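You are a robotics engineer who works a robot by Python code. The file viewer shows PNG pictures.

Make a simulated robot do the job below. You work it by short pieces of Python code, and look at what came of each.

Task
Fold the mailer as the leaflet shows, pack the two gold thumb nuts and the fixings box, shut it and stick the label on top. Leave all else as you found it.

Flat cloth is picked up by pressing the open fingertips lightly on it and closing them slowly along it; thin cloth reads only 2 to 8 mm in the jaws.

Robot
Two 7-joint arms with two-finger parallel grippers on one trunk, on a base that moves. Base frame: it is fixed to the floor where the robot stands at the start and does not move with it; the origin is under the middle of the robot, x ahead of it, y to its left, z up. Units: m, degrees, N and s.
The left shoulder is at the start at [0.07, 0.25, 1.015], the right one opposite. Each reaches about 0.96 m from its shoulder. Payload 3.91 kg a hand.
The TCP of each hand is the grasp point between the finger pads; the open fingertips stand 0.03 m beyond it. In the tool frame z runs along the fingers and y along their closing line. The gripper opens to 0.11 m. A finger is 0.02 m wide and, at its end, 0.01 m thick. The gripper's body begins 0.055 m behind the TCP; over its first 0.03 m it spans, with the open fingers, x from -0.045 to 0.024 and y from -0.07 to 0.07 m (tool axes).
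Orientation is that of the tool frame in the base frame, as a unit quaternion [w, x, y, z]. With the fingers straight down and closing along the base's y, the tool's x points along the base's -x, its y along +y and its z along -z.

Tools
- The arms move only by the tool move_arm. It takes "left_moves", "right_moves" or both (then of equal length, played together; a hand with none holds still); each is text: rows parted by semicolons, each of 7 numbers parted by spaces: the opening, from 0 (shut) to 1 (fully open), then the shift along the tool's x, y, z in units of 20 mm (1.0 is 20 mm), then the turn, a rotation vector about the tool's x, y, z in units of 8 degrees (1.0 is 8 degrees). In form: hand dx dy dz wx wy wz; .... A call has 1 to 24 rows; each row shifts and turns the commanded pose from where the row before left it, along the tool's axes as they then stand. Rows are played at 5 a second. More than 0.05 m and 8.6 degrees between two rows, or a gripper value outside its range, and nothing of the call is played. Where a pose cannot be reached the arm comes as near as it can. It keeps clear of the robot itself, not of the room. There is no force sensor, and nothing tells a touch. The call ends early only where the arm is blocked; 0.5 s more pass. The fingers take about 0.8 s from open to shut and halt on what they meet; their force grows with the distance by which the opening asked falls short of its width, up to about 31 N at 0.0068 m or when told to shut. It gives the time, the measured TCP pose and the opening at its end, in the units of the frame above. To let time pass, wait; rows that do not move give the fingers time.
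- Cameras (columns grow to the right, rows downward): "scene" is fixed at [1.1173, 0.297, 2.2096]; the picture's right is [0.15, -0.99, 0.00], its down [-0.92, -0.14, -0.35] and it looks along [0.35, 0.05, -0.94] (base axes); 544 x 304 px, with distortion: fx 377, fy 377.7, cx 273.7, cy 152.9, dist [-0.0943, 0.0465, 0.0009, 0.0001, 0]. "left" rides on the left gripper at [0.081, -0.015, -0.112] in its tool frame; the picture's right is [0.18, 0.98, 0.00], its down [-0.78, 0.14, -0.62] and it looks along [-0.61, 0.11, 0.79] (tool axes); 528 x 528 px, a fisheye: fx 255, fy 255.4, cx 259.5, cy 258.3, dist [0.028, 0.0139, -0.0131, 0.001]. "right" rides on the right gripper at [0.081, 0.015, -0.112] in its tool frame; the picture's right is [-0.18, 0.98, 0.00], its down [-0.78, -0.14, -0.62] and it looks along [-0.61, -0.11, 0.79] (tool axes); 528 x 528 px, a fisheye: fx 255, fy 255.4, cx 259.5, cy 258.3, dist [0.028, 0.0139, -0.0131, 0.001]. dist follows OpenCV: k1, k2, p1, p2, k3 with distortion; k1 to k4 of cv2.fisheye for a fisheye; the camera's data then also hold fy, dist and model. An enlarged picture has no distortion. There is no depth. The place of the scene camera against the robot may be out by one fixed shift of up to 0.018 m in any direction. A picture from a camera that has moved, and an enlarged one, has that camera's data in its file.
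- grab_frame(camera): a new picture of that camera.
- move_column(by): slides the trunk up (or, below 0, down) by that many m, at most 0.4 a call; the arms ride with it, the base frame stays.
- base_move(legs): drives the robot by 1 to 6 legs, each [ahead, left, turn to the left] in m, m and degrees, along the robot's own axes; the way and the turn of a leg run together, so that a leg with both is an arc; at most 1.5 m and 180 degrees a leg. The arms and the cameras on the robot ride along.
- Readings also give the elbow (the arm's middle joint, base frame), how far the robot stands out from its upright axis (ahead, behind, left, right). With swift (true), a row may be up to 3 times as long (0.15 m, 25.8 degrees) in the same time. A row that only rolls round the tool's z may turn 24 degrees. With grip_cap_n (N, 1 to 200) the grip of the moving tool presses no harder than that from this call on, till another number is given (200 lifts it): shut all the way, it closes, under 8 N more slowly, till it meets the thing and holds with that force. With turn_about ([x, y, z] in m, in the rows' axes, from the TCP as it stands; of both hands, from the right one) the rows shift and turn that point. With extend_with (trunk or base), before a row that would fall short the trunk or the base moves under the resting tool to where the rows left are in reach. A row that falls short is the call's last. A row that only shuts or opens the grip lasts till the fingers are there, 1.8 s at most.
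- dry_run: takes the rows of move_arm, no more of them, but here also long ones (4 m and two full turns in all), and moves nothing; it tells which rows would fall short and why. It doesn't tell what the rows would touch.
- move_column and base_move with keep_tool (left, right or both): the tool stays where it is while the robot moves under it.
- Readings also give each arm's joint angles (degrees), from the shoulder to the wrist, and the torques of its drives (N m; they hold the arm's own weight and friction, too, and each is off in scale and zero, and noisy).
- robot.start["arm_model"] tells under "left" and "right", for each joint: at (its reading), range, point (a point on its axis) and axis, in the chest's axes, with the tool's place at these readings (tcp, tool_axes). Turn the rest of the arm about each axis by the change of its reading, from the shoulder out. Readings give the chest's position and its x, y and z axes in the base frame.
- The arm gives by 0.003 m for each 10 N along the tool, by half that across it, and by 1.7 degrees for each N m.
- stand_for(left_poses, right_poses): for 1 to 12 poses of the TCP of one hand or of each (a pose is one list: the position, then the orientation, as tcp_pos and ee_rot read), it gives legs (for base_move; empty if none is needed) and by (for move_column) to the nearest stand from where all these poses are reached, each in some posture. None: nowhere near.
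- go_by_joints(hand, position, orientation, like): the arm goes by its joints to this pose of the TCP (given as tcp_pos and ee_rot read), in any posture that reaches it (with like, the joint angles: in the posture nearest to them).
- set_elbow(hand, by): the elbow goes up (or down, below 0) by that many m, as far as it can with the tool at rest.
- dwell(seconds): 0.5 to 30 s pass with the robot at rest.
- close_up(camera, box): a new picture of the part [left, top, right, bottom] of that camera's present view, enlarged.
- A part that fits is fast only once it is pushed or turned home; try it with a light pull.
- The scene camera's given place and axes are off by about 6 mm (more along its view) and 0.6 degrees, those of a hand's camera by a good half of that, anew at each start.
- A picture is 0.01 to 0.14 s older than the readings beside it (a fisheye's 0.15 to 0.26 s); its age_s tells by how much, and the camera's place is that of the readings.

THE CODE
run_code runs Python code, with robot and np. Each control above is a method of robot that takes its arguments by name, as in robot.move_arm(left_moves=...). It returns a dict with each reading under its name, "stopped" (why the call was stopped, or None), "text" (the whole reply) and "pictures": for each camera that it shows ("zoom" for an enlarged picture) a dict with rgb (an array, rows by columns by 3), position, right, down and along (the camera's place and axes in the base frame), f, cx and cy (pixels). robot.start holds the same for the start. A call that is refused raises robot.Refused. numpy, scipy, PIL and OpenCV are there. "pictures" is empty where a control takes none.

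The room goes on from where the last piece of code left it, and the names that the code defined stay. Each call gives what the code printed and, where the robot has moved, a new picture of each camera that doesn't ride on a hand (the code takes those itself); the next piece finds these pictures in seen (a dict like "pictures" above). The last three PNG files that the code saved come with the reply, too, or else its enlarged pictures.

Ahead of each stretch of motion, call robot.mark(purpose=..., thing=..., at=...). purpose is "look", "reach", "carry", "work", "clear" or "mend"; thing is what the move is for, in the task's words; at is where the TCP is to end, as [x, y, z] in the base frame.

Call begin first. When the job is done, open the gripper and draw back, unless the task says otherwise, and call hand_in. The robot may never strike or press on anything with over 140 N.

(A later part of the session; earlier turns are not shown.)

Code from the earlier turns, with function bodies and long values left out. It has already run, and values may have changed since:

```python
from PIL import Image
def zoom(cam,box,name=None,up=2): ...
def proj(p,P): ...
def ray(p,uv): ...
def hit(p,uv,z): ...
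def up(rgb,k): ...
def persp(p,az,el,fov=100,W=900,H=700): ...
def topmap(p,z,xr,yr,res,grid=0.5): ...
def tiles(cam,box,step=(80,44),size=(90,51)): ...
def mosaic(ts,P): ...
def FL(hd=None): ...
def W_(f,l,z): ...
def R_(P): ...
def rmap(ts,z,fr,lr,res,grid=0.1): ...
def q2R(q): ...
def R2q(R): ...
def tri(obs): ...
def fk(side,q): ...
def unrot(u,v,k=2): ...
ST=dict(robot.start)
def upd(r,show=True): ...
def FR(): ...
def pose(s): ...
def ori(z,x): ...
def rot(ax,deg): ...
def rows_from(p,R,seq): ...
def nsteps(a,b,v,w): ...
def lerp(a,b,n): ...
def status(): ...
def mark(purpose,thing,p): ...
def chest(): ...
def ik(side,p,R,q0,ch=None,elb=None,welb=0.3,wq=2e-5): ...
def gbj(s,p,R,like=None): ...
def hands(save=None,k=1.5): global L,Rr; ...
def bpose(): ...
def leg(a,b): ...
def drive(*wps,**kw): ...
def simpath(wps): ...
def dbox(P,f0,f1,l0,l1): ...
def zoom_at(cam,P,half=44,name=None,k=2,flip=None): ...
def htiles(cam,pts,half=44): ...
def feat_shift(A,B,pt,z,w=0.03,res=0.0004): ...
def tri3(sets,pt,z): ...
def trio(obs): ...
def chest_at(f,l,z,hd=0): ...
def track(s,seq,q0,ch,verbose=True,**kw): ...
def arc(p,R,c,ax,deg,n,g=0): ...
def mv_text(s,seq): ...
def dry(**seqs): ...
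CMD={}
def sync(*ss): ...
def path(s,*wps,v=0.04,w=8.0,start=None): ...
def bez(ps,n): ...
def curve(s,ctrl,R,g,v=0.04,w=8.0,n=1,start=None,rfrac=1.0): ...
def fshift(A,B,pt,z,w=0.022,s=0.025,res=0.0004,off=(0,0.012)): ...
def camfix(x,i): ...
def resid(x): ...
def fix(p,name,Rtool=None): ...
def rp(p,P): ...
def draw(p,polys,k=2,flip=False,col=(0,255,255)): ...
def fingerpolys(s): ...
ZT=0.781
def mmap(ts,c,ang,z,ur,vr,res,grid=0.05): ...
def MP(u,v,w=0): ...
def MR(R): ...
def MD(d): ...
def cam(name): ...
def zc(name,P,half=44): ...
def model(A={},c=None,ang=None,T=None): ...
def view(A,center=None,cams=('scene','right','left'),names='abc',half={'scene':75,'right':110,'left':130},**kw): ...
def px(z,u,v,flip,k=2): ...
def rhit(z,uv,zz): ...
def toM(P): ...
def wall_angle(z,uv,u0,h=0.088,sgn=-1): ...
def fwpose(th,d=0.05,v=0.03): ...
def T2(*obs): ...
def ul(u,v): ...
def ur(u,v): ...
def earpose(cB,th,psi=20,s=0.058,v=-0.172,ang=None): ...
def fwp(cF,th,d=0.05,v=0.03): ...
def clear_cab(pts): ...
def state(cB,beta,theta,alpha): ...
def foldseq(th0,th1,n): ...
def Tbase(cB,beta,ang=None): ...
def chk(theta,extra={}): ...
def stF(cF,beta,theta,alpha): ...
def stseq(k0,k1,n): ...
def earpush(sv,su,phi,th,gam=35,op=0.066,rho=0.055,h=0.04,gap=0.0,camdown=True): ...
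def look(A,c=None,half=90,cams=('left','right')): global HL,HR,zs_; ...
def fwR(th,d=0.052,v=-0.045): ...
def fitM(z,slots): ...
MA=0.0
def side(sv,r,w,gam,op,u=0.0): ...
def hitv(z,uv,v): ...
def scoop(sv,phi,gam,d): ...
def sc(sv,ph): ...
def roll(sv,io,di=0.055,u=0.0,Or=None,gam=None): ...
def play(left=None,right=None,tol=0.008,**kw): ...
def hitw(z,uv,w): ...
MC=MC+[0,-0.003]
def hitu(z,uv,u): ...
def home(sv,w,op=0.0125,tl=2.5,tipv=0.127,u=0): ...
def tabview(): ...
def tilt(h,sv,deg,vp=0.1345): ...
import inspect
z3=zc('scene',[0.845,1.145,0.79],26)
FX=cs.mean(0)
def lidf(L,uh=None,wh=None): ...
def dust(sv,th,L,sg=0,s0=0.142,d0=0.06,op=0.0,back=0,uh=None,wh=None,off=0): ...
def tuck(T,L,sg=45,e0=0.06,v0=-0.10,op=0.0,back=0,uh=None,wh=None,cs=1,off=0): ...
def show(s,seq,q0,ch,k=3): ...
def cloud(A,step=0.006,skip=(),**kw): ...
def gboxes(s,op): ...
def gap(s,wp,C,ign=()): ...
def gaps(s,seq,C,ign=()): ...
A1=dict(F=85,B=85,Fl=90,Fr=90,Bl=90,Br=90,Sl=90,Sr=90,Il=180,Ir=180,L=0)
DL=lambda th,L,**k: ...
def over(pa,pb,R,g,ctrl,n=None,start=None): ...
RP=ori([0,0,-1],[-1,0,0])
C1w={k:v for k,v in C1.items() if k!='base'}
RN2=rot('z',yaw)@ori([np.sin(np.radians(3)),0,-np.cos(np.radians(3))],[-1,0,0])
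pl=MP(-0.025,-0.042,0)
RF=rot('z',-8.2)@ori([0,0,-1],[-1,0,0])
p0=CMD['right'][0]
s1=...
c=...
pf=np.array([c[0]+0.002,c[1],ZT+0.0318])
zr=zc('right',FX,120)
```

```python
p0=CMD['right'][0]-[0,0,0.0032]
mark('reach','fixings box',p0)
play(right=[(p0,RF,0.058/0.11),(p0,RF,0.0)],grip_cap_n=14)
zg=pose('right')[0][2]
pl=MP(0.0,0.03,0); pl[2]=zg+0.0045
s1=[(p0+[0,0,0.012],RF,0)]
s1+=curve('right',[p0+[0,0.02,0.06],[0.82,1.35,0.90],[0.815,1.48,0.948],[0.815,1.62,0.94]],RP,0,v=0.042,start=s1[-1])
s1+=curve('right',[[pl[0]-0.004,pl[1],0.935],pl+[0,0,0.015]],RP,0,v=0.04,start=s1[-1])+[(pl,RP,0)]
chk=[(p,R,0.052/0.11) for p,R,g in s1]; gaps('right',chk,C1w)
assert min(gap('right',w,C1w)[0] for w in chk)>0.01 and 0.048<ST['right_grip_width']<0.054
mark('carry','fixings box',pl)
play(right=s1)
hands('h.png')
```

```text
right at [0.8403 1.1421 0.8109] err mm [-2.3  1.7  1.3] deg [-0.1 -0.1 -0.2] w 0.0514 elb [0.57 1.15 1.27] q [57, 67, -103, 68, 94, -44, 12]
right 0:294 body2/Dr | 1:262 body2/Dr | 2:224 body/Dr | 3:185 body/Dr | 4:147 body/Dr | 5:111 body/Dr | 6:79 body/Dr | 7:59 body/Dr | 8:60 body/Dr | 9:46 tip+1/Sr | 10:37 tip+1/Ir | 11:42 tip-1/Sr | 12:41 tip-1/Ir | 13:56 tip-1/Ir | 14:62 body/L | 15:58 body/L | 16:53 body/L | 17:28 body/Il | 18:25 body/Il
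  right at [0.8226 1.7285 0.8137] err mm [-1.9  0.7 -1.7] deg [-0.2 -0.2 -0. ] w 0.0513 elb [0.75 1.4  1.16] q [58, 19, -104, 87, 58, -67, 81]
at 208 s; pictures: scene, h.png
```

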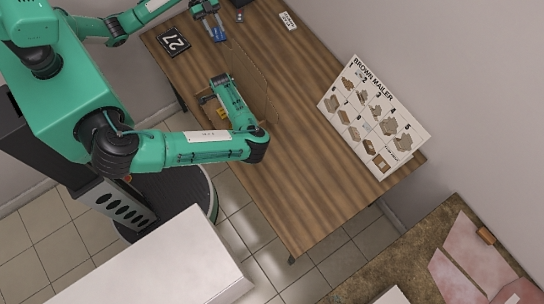

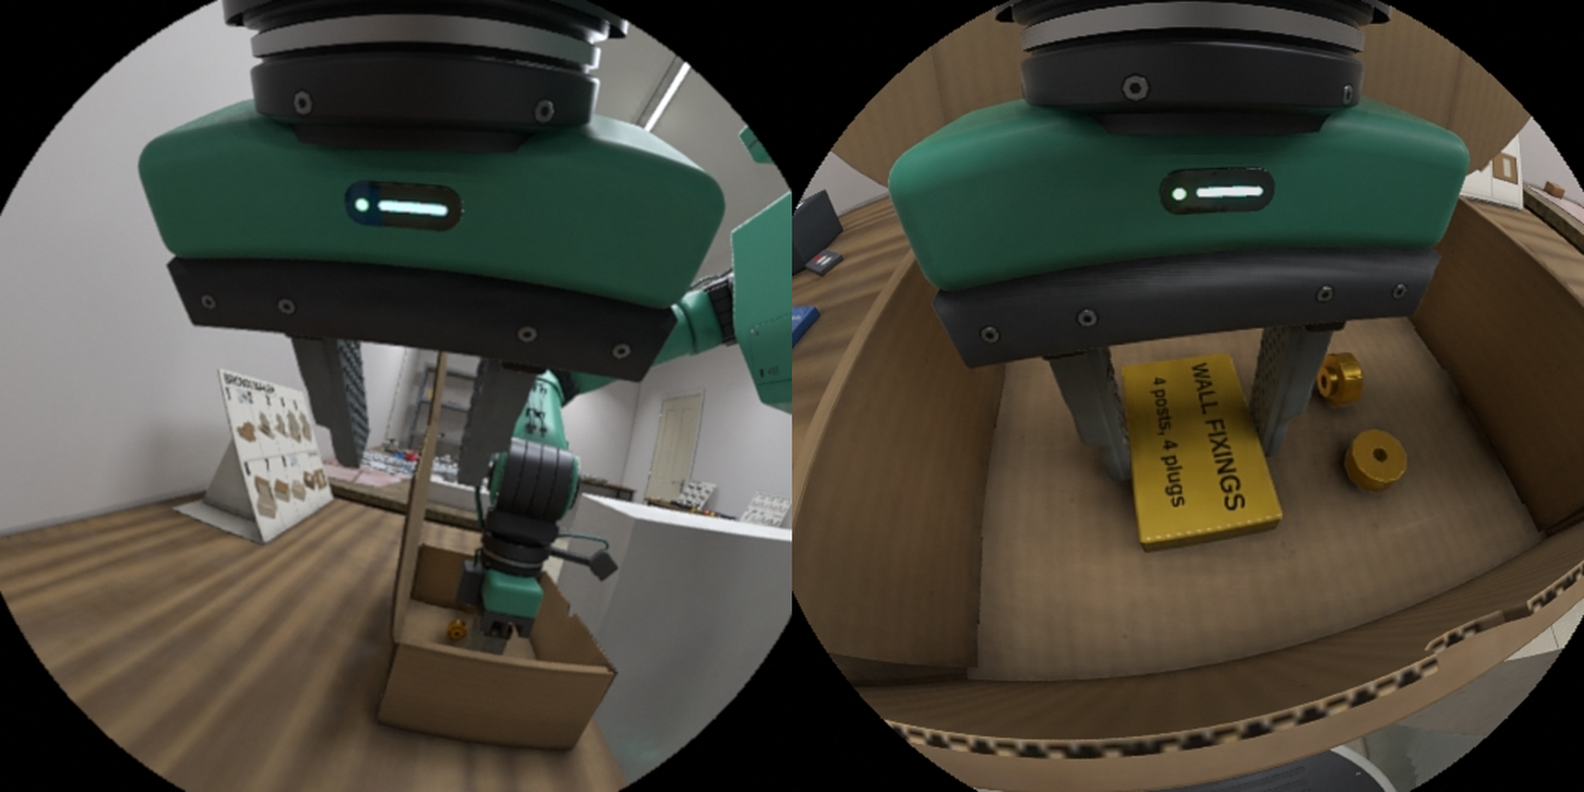

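```python
DR=lambda th,L,**k: dust(-1,th,L,22,s0=0.131,d0=0.062,**k)
p0=CMD['right'][0]; tg=DR(0,-5,back=0.06,op=0.04,uh=0.094)
s1=[(p0,RP,0.064/0.11)]; s1+=path('right',(p0+[-0.003,0,0.045],None,0.064/0.11),v=0.05,start=s1[-1])
s1+=curve('right',[MP(-0.015,0.03,0.2),MP(-0.03,-0.15,0.25),MP(0.02,-0.26,0.30),tg[0]],tg[1],tg[2],v=0.046,start=s1[-1])
gaps('right',s1,C1w); show('right',s1,ST['right_joint angles'],chest(),4)
assert min(gap('right',w,C1w)[0] for w in s1)>0.012
mark('clear','fixings box',s1[1][0]); 
play(right=s1[:1])
mark('reach','dust flaps of the lid',s1[-1][0])
play(right=s1[1:])
look(A1,MP(0.06,0,0.14),100)
```

```text
right 0:25 body/Il | 1:45 fin+1/Il | 2:53 body/L | 3:52 body/L | 4:50 body/L | 5:47 body/L | 6:44 body/L | 7:40 body/T | 8:46 body/T | 9:59 body/T | 10:50 tip-1/Dr | 11:37 tip-1/Dr | 12:28 tip-1/Dr | 13:28 tip-1/Dr
   0 [  58.   19. -104.   86.   59.  -67.   80.] e 0.000 elb [0.75 1.4  1.16] wr [0.82 1.73 1.01] cab 0.30
   4 [  70.   33. -102.  110.   64.  -69.   63.] e 0.000 elb [0.75 1.31 1.25] wr [0.81 1.67 1.14] cab 0.36
   8 [  78.   54. -101.  119.   77.  -61.   16.] e 0.000 elb [0.67 1.2  1.31] wr [0.82 1.52 1.21] cab 0.39
   12 [ 79.  60. -95. 102. 100. -65. -43.] e 0.000 elb [0.64 1.17 1.33] wr [0.91 1.41 1.24] cab 0.39
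   13 [ 78.  55. -94.  94. 103. -67. -53.] e 0.000 elb [0.67 1.19 1.32] wr [0.95 1.42 1.23] cab 0.39
  right at [0.8229 1.7282 0.8139] err mm [-1.6  0.4 -1.5] deg [-0.2 -0.2 -0. ] w 0.0645 elb [0.75 1.4  1.16] q [58, 19, -104, 87, 59, -67, 81]
  right at [0.9341 1.492  1.0538] err mm [-0.7  0.7 -2.6] deg [-0.4  0.1  0.2] w 0.04 elb [0.67 1.19 1.33] q [80, 55, -97, 95, 104, -65, -53]
at 213 s; pictures: scene, a.png, h.png
```

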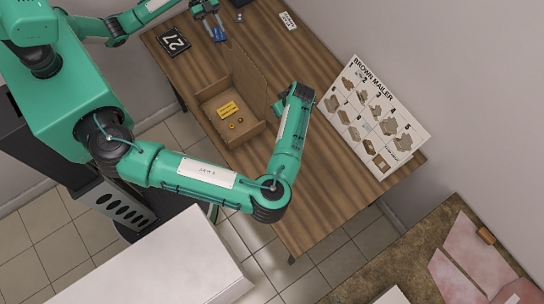

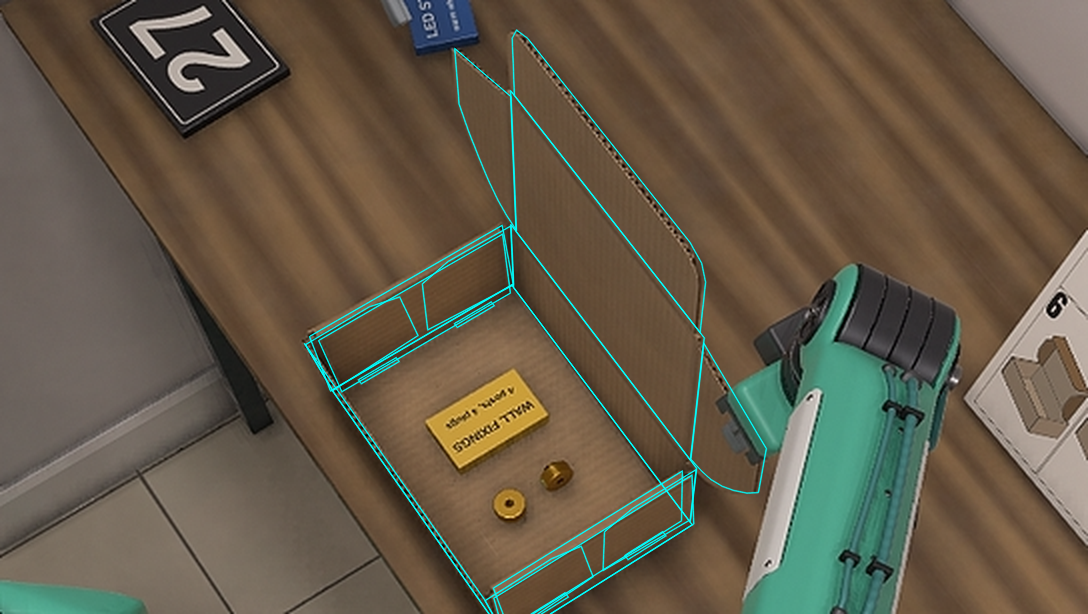

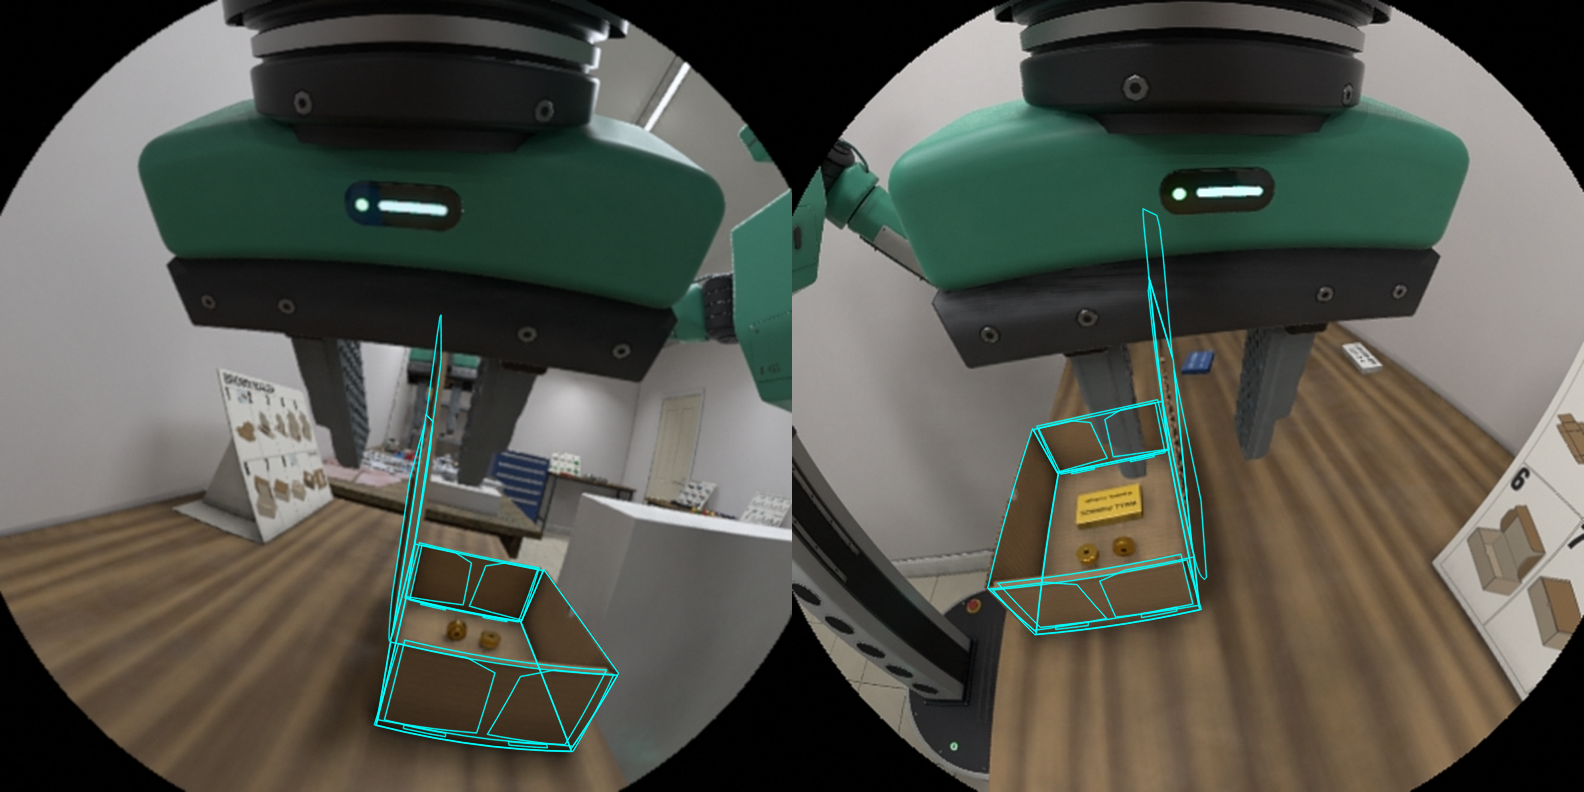

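```python
m=list(model(dict(A1,B=85.5)).values())
za=zc('left',MP(0.09,0.128,0.088),40); zb=zc('right',MP(0.09,-0.128,0.088),40)
zc_=zc('left',MP(0.104,0.2,0.21),60); zd=zc('right',MP(0.104,-0.2,0.21),60)
Image.fromarray(np.vstack([np.hstack([draw(p,m,1.3,True) for p in(za,zb)]),np.hstack([draw(p,m+fingerpolys(s),1.3,True) for p,s in((zc_,'left'),(zd,'right'))])])).save('z.png')
K=dict(uh=0.0934)
for th,L in((0,-4.5),(45,-4.5),(97,-4.5),(97,15),(97,33)):
    C=cloud(dict(A1,B=85.5,L=L+4.5,Dl=th,Dr=th))
    print(th,L,gap('left',DL(th,L,op=0.003,**K),C,ign=[('tip','Dl'),('fin','Dl')]),gap('right',DR(th,L,op=0.003,**K),C,ign=[('tip','Dr'),('fin','Dr')]))
sq=[(0,-4.5),(24,-4.5),(48,-4.5),(72,-4.5),(97,-4.5),(97,8),(97,20),(97,33)]
dry(left=[DL(*a,**K) for a in sq],right=[DR(*a,**K) for a in sq])
```

```text
0 -4.5 (np.float64(0.03645017604413589), 'body', 'Dl') (np.float64(0.040404318800638855), 'tip-1', 'L')
45 -4.5 (np.float64(0.0364650453017214), 'body', 'Dl') (np.float64(0.04042271869668494), 'tip-1', 'L')
97 -4.5 (np.float64(0.03527516800981423), 'tip-1', 'L') (np.float64(0.03070002401504475), 'body', 'T')
97 15 (np.float64(0.03518402419419189), 'tip-1', 'L') (np.float64(0.030608192688864694), 'body', 'T')
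97 33 (np.float64(0.030746532528128298), 'cam', 'F') (np.float64(0.030527686220394805), 'body', 'T')
every row is in reach
at 213 s; pictures: scene, z.png
```

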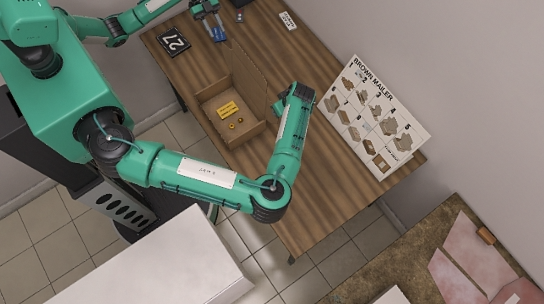

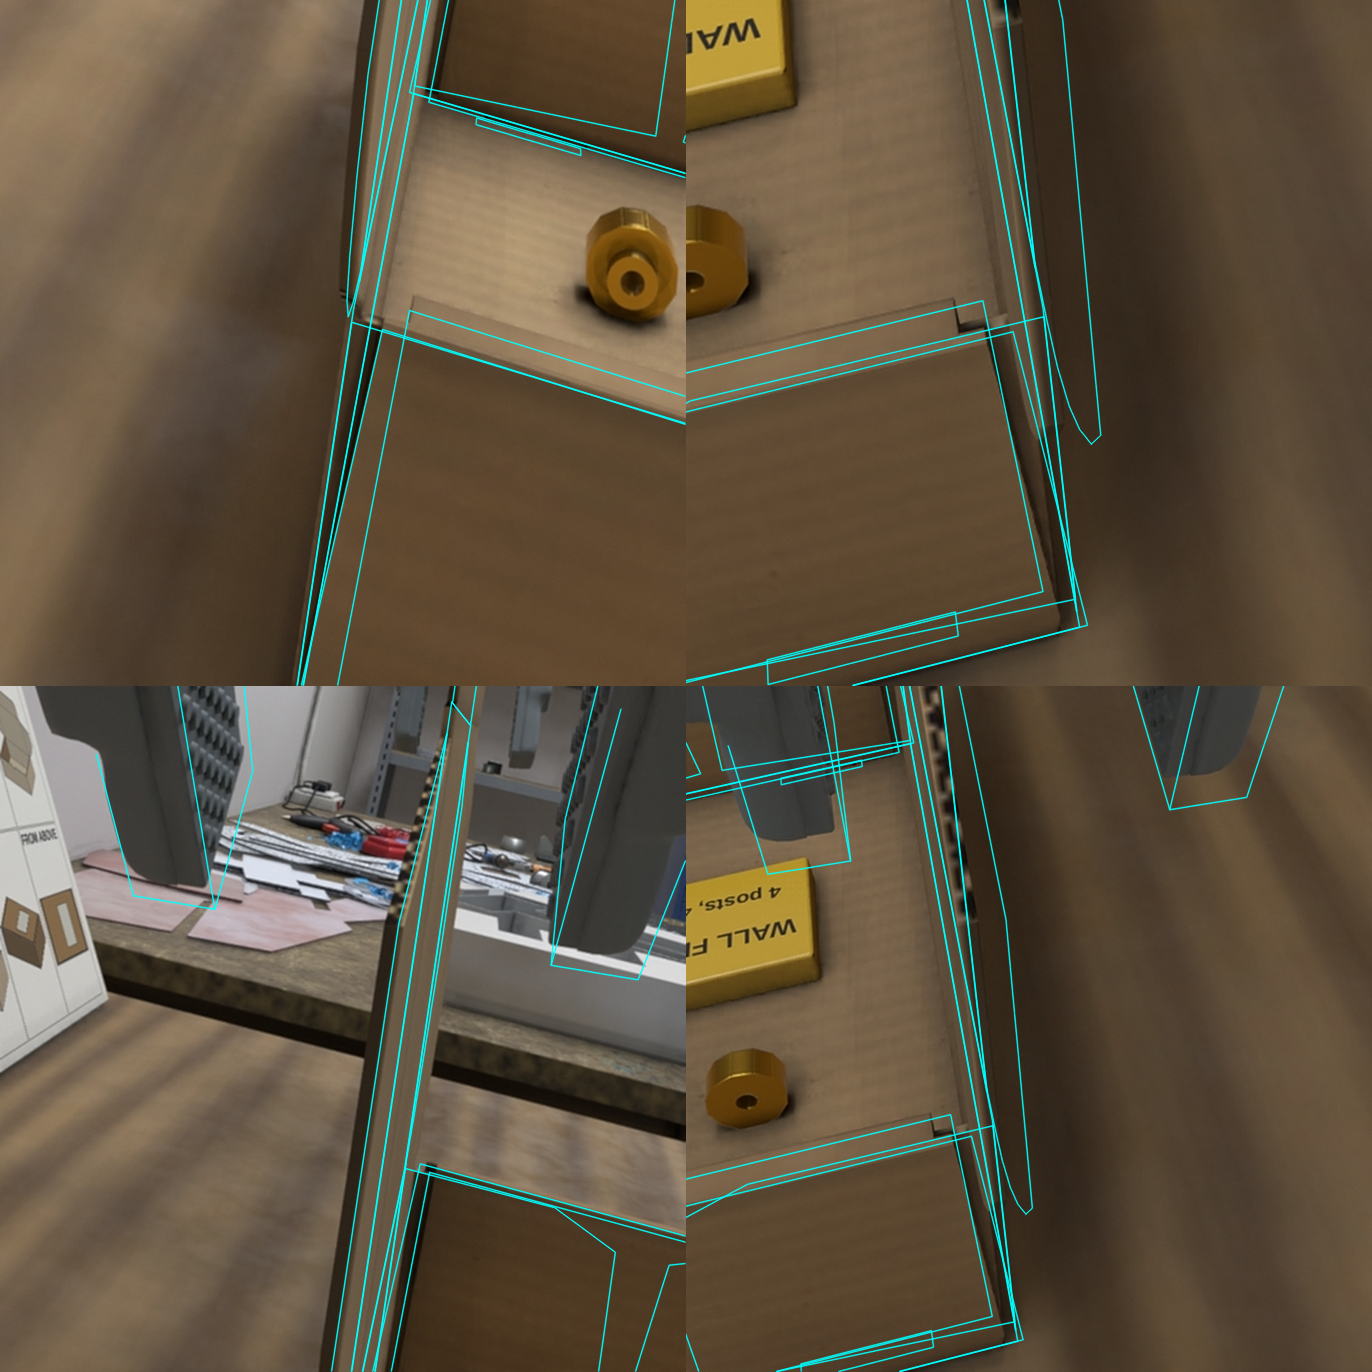

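```python
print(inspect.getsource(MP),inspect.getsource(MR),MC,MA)
MC=np.array([0.8235,1.6985]); MA=-0.8
K=dict(uh=0.0934)
sl=path('left',DL(0,-4.5,back=0.02,op=0.03,**K),DL(0,-4.5,op=0.02,**K),v=0.03); sr=path('right',(*DR(0,-4.5,back=0.02,op=0.03,**K),len(sl)-1),DR(0,-4.5,op=0.02,**K),v=0.03)
mark('reach','dust flaps of the lid',sl[-1][0])
play(left=sl,right=sr)
A1['B']=85.5
look(A1,MP(0.06,0,0.14),100)
```

```text
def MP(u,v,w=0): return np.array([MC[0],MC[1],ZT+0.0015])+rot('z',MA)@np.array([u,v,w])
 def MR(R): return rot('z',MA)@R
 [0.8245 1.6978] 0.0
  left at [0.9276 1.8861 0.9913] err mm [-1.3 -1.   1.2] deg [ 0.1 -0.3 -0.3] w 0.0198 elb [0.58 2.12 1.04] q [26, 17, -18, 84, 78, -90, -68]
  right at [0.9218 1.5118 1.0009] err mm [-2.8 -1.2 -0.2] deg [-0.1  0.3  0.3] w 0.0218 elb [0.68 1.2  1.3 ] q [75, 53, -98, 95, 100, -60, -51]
at 215 s; pictures: scene, a.png, h.png
```

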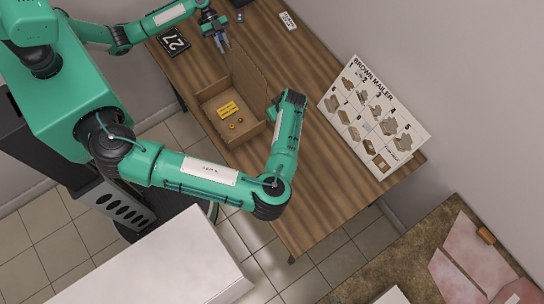

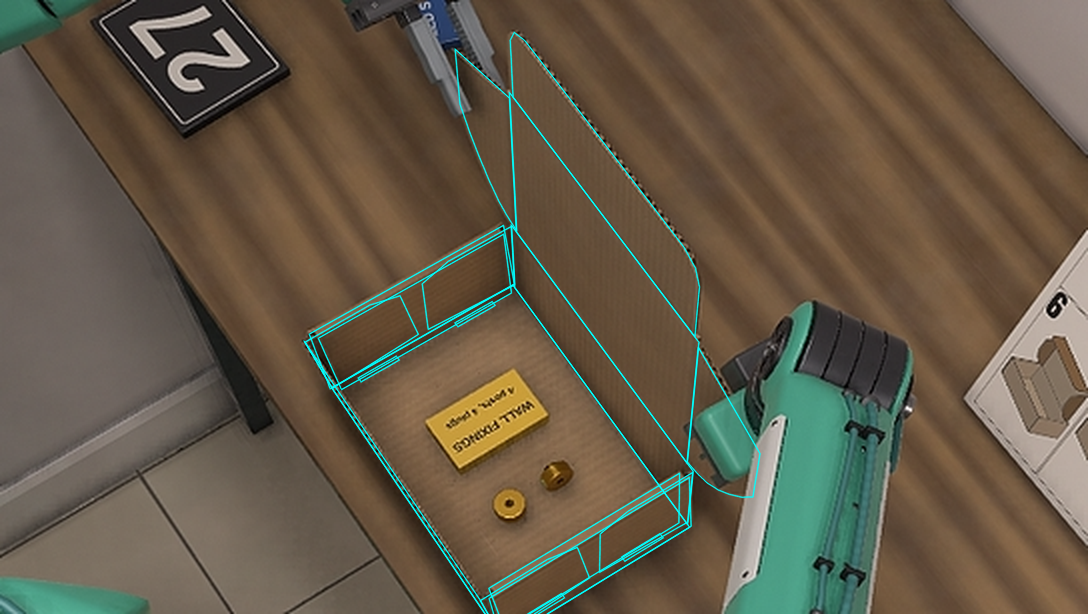

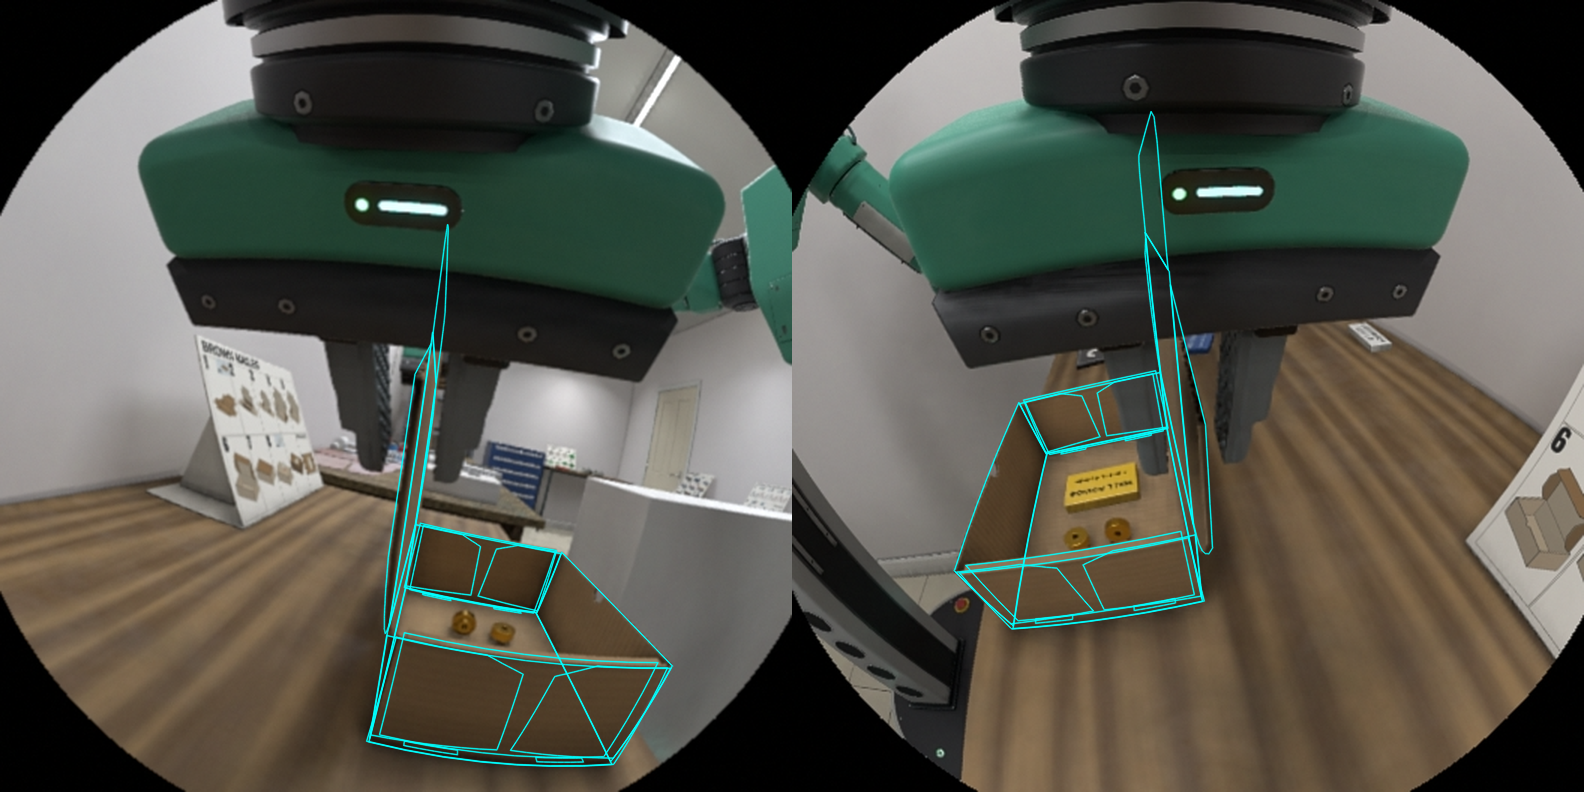

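```python
mark('work','dust flaps of the lid',DL(97,-4.5,**K)[0])
ok=play(left=[DL(0,-4.5,**K)],right=[DR(0,-4.5,**K)],grip_cap_n=16)
ths=np.linspace(0,97,15)[1:]
if ok: ok=play(left=[DL(t,-4.5,**K) for t in ths[:7]],right=[DR(t,-4.5,**K) for t in ths[:7]])
look(dict(A1,Dl=48.5,Dr=48.5),MP(0.06,0,0.14),100)
```

```text
left at [0.9276 1.8865 0.9914] err mm [-1.3 -0.6  1.3] deg [ 0.1 -0.3 -0.3] w 0.0026 elb [0.58 2.12 1.04] q [26, 17, -18, 84, 78, -90, -68]
  right at [0.9221 1.512  1.0006] err mm [-2.5 -1.1 -0.5] deg [-0.2  0.   0.3] w 0.0025 elb [0.67 1.2  1.3 ] q [75, 53, -98, 95, 100, -59, -51]
  left at [0.8765 1.8655 0.9951] err mm [-1.4  0.7  1. ] deg [ 0.1 -0.3  0.1] w 0.0026 elb [0.44 2.06 0.98] q [3, 10, -14, 115, 35, -68, -24]
  right at [0.8773 1.5338 1.0032] err mm [-1.3 -0.9 -1.5] deg [ 0.1 -0.4 -0.2] w 0.0026 elb [0.66 1.18 1.31] q [75, 57, -102, 114, 66, -53, 26]
at 218 s; pictures: scene, a.png, h.png
```

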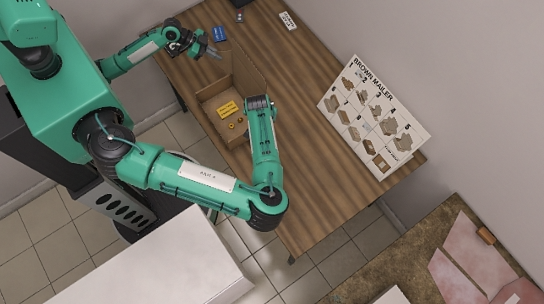

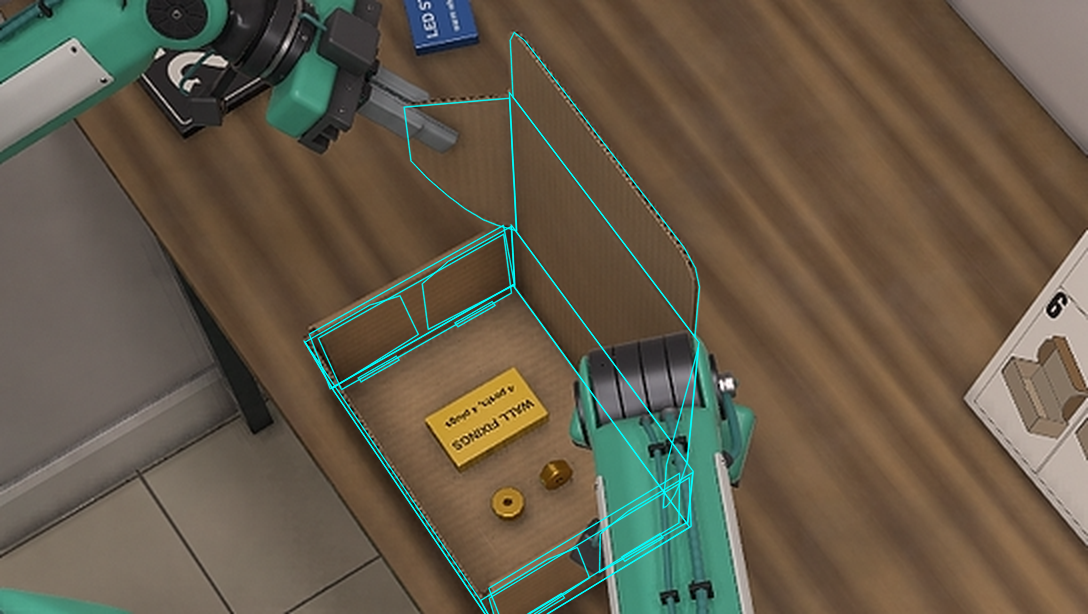

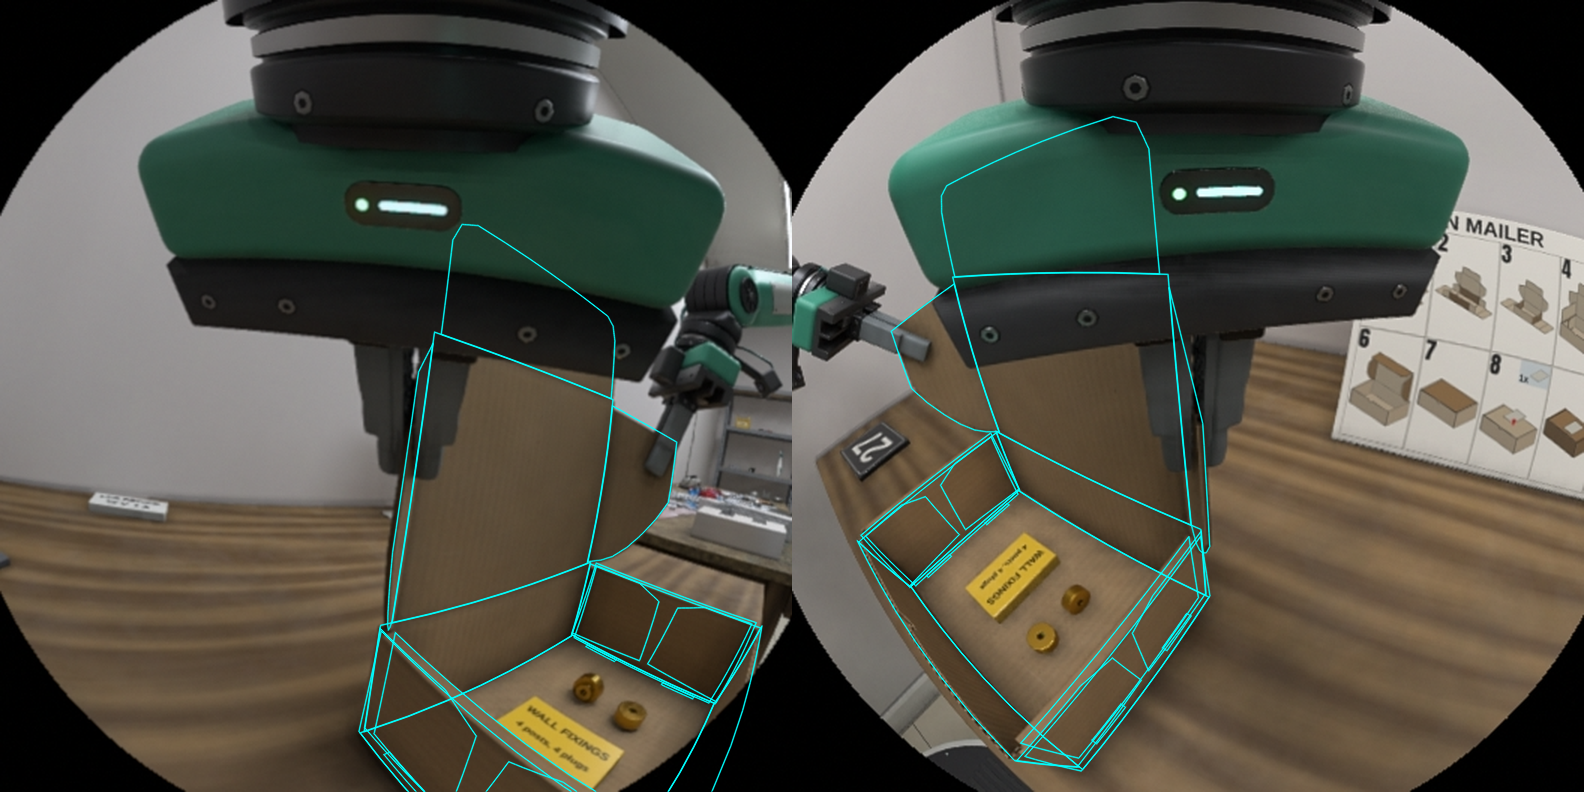

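```python
ok=play(left=[DL(t,-4.5,**K) for t in ths[7:]],right=[DR(t,-4.5,**K) for t in ths[7:]])
look(dict(A1,Dl=97,Dr=97),MP(0.06,0,0.14),100)
za=zc('left',MP(0.07,0.122,0.1),60); zb=zc('right',MP(0.07,-0.122,0.1),50)
Image.fromarray(np.hstack([draw(p,[],1.4,True) for p in(za,zb)])).save('z.png')
```

```text
left at [0.8591 1.8117 0.9969] err mm [-1.5 -0.   1.5] deg [ 0.1 -0.6  0.2] w 0.0026 elb [0.4  1.94 0.98] q [-2, -7, -31, 114, -34, -71, 30]
  right at [0.8627 1.5826 1.0045] err mm [-1.5 -0.9 -1.4] deg [-0.1 -0.2 -0.4] w 0.0026 elb [0.71 1.25 1.27] q [71, 44, -97, 117, 50, -78, 90]
at 221 s; pictures: scene, a.png, h.png, z.png
```

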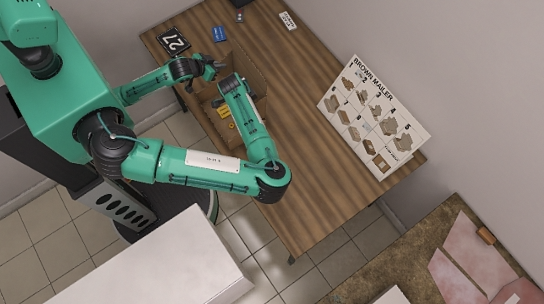

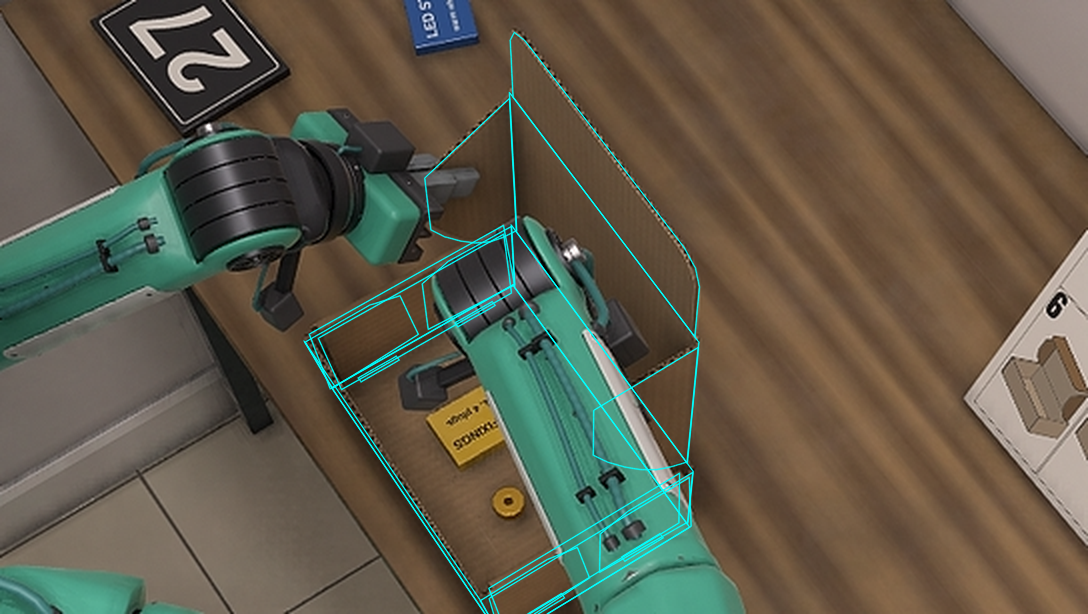

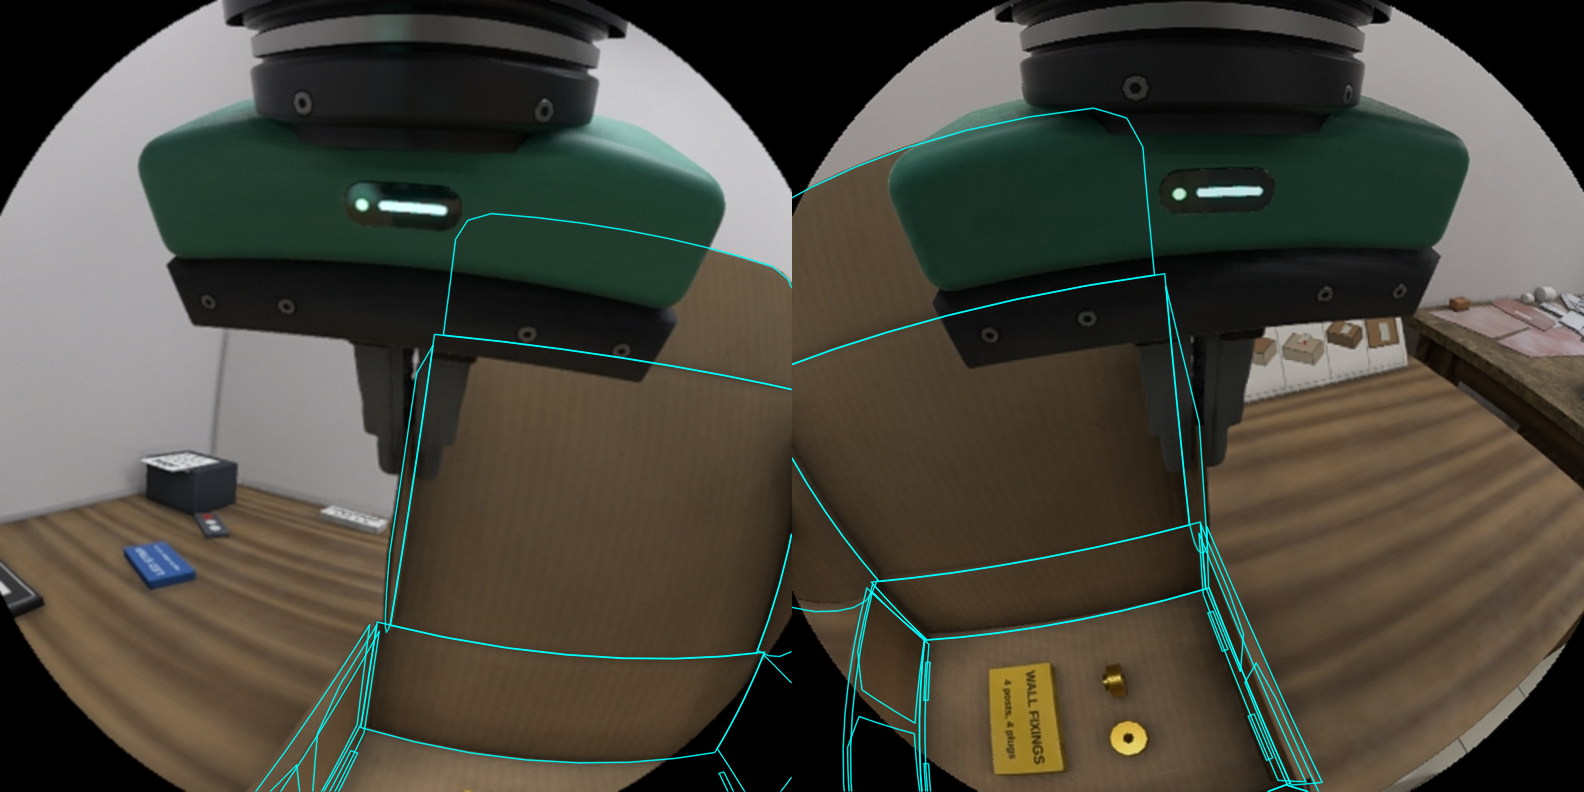

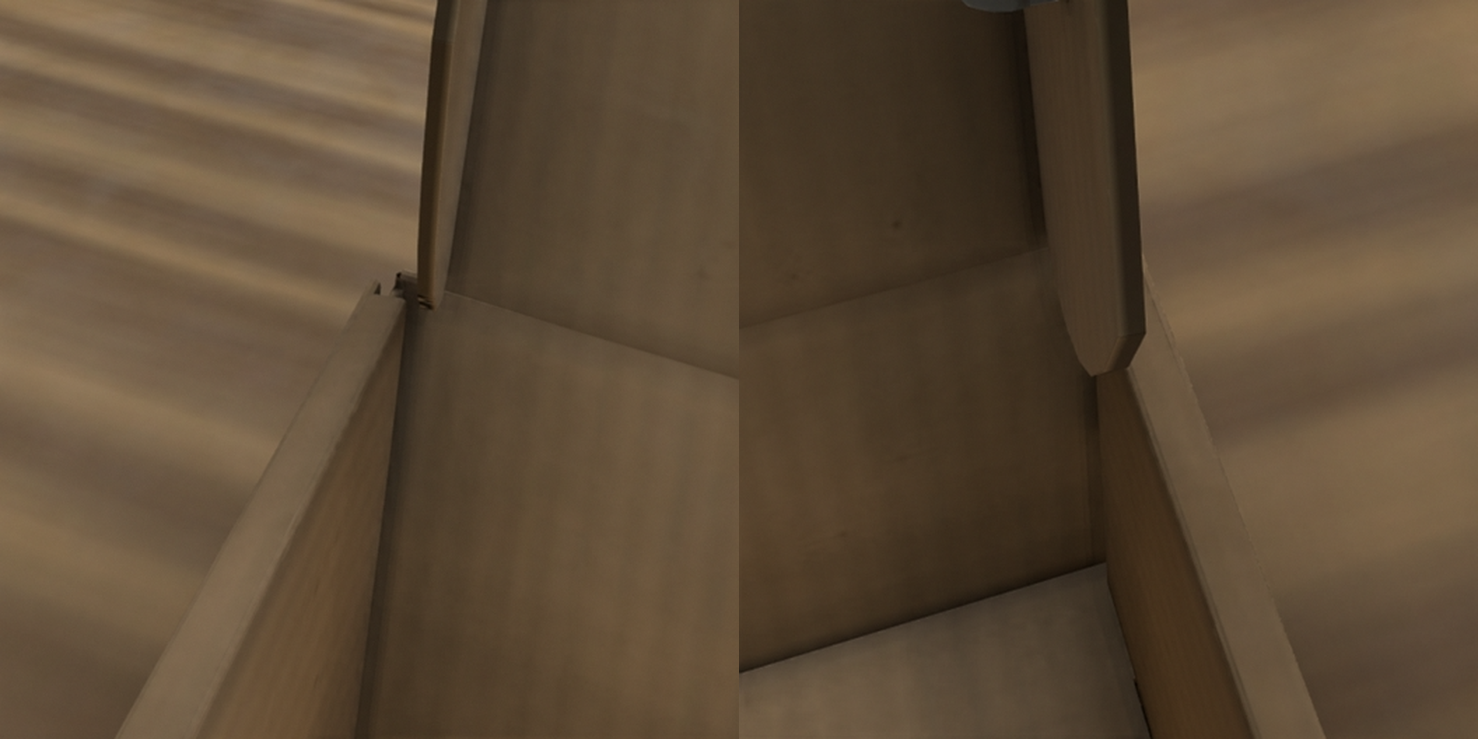

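```python
LZ=[zc('left',[1.19,2.22,0.86],28)]
Image.fromarray(draw(LZ[0],[],2,True)).save('z.png')
Ls=np.linspace(-4.5,33,9)[1:]; uhs=np.linspace(0.0934,0.091,9)[1:]
sl=[DL(97,L,uh=u,wh=0.0885) for L,u in zip(Ls,uhs)]; sr=[DR(97,L,uh=u,wh=0.0885) for L,u in zip(Ls,uhs)]
show('left',sl,ST['left_joint angles'],chest(),2); show('right',sr,ST['right_joint angles'],chest(),2)
dry(left=sl,right=sr)
```

```text
0 [ -5.  -5. -32. 115. -36. -66.  33.] e 0.000 elb [0.38 1.95 0.97] wr [0.7  1.79 1.1 ] cab 0.46
   2 [-10.  -2. -34. 114. -47. -53.  43.] e 0.000 elb [0.35 1.97 0.97] wr [0.66 1.8  1.06] cab 0.44
   4 [-15.  -1. -34. 111. -63. -42.  59.] e 0.000 elb [0.31 1.98 0.98] wr [0.63 1.8  1.02] cab 0.42
   6 [-15.   3. -37. 105. -84. -40.  83.] e 0.000 elb [0.31 2.01 0.98] wr [0.61 1.8  0.97] cab 0.41
   7 [-14.   6. -40. 102. -94. -43.  95.] e 0.000 elb [0.32 2.02 0.98] wr [0.6  1.8  0.94] cab 0.41
   0 [ 69.  45. -98. 120.  43. -78.  93.] e 0.000 elb [0.71 1.24 1.26] wr [0.78 1.59 1.18] cab 0.35
   2 [  65.   45. -101.  124.   27.  -80.  101.] e 0.000 elb [0.69 1.24 1.24] wr [0.73 1.59 1.15] cab 0.32
   4 [  61.   45. -105.  127.   10.  -84.  107.] e 0.000 elb [0.68 1.24 1.22] wr [0.69 1.59 1.12] cab 0.28
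   6 [  56.   44. -109.  126.   -6.  -87.  113.] e 0.000 elb [0.67 1.24 1.19] wr [0.65 1.6  1.08] cab 0.23
   7 [  54.   43. -111.  125.  -14.  -89.  115.] e 0.000 elb [0.67 1.25 1.18] wr [0.63 1.6  1.06] cab 0.21
every row is in reach
at 221 s; pictures: scene, z.png
```

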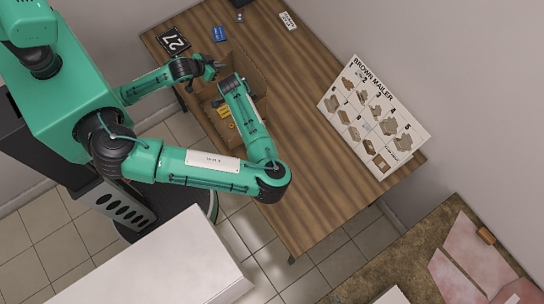

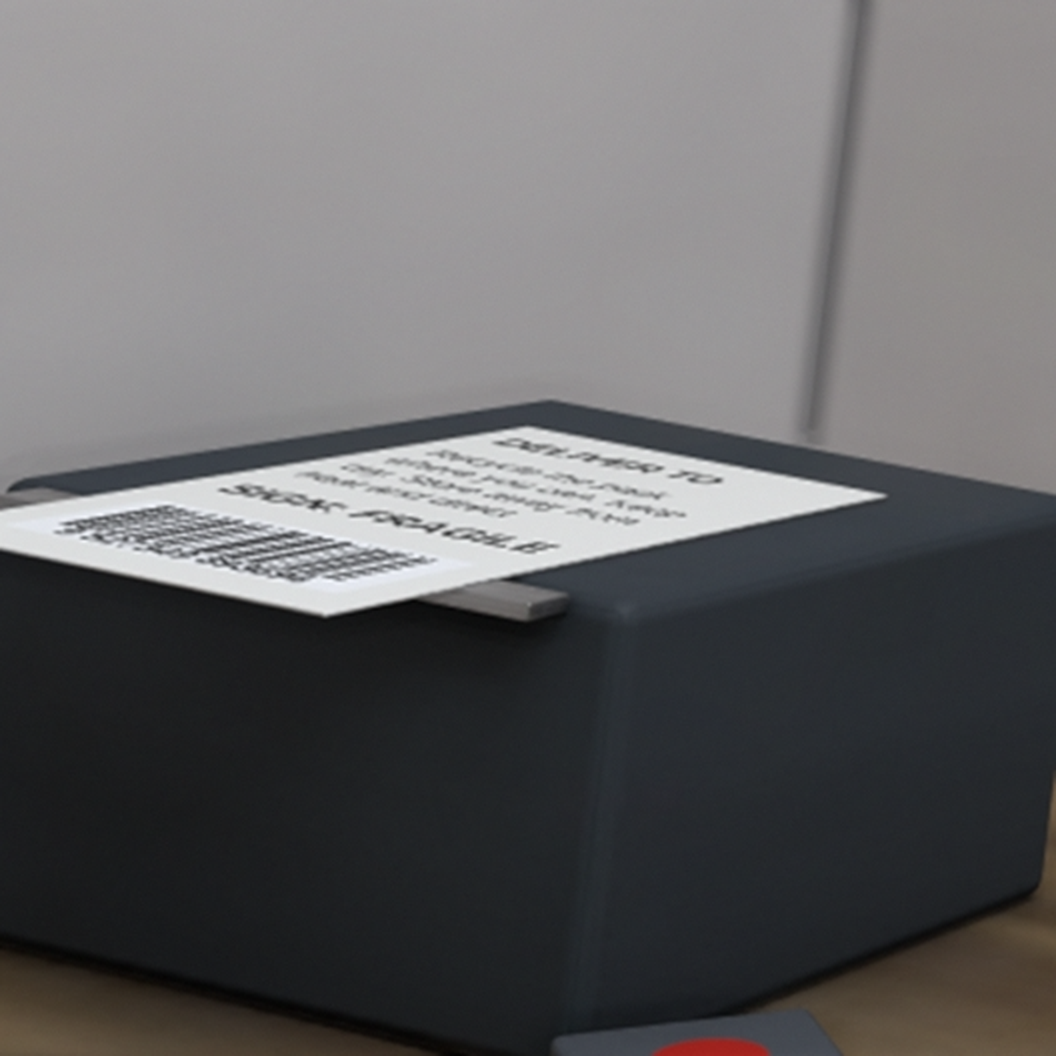

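```python
mark('work','lid of the mailer',sl[-1][0])
ok=play(left=sl,right=sr)
A2=dict(A1,B=87,L=36,Dl=97,Dr=97)
look(A2,MP(0.02,0,0.12),100)
za=zc('left',MP(0.03,0.122,0.088),70); zb=zc('right',MP(0.04,-0.122,0.088),70)
Image.fromarray(np.hstack([draw(p,[],1.4,True) for p in(za,zb)])).save('z.png')
```

```text
left at [0.7941 1.8119 0.936 ] err mm [-0.  -0.8  1.1] deg [-0.1 -0.3 -0.2] w 0.0026 elb [0.3  2.   0.98] q [-17, 3, -36, 102, -98, -39, 96]
  right at [0.7877 1.5857 0.9486] err mm [-2.2  1.2  1.3] deg [-0.2 -0.3  0. ] w 0.0026 elb [0.67 1.25 1.18] q [54, 43, -112, 125, -14, -90, 116]
at 223 s; pictures: scene, a.png, h.png, z.png
```

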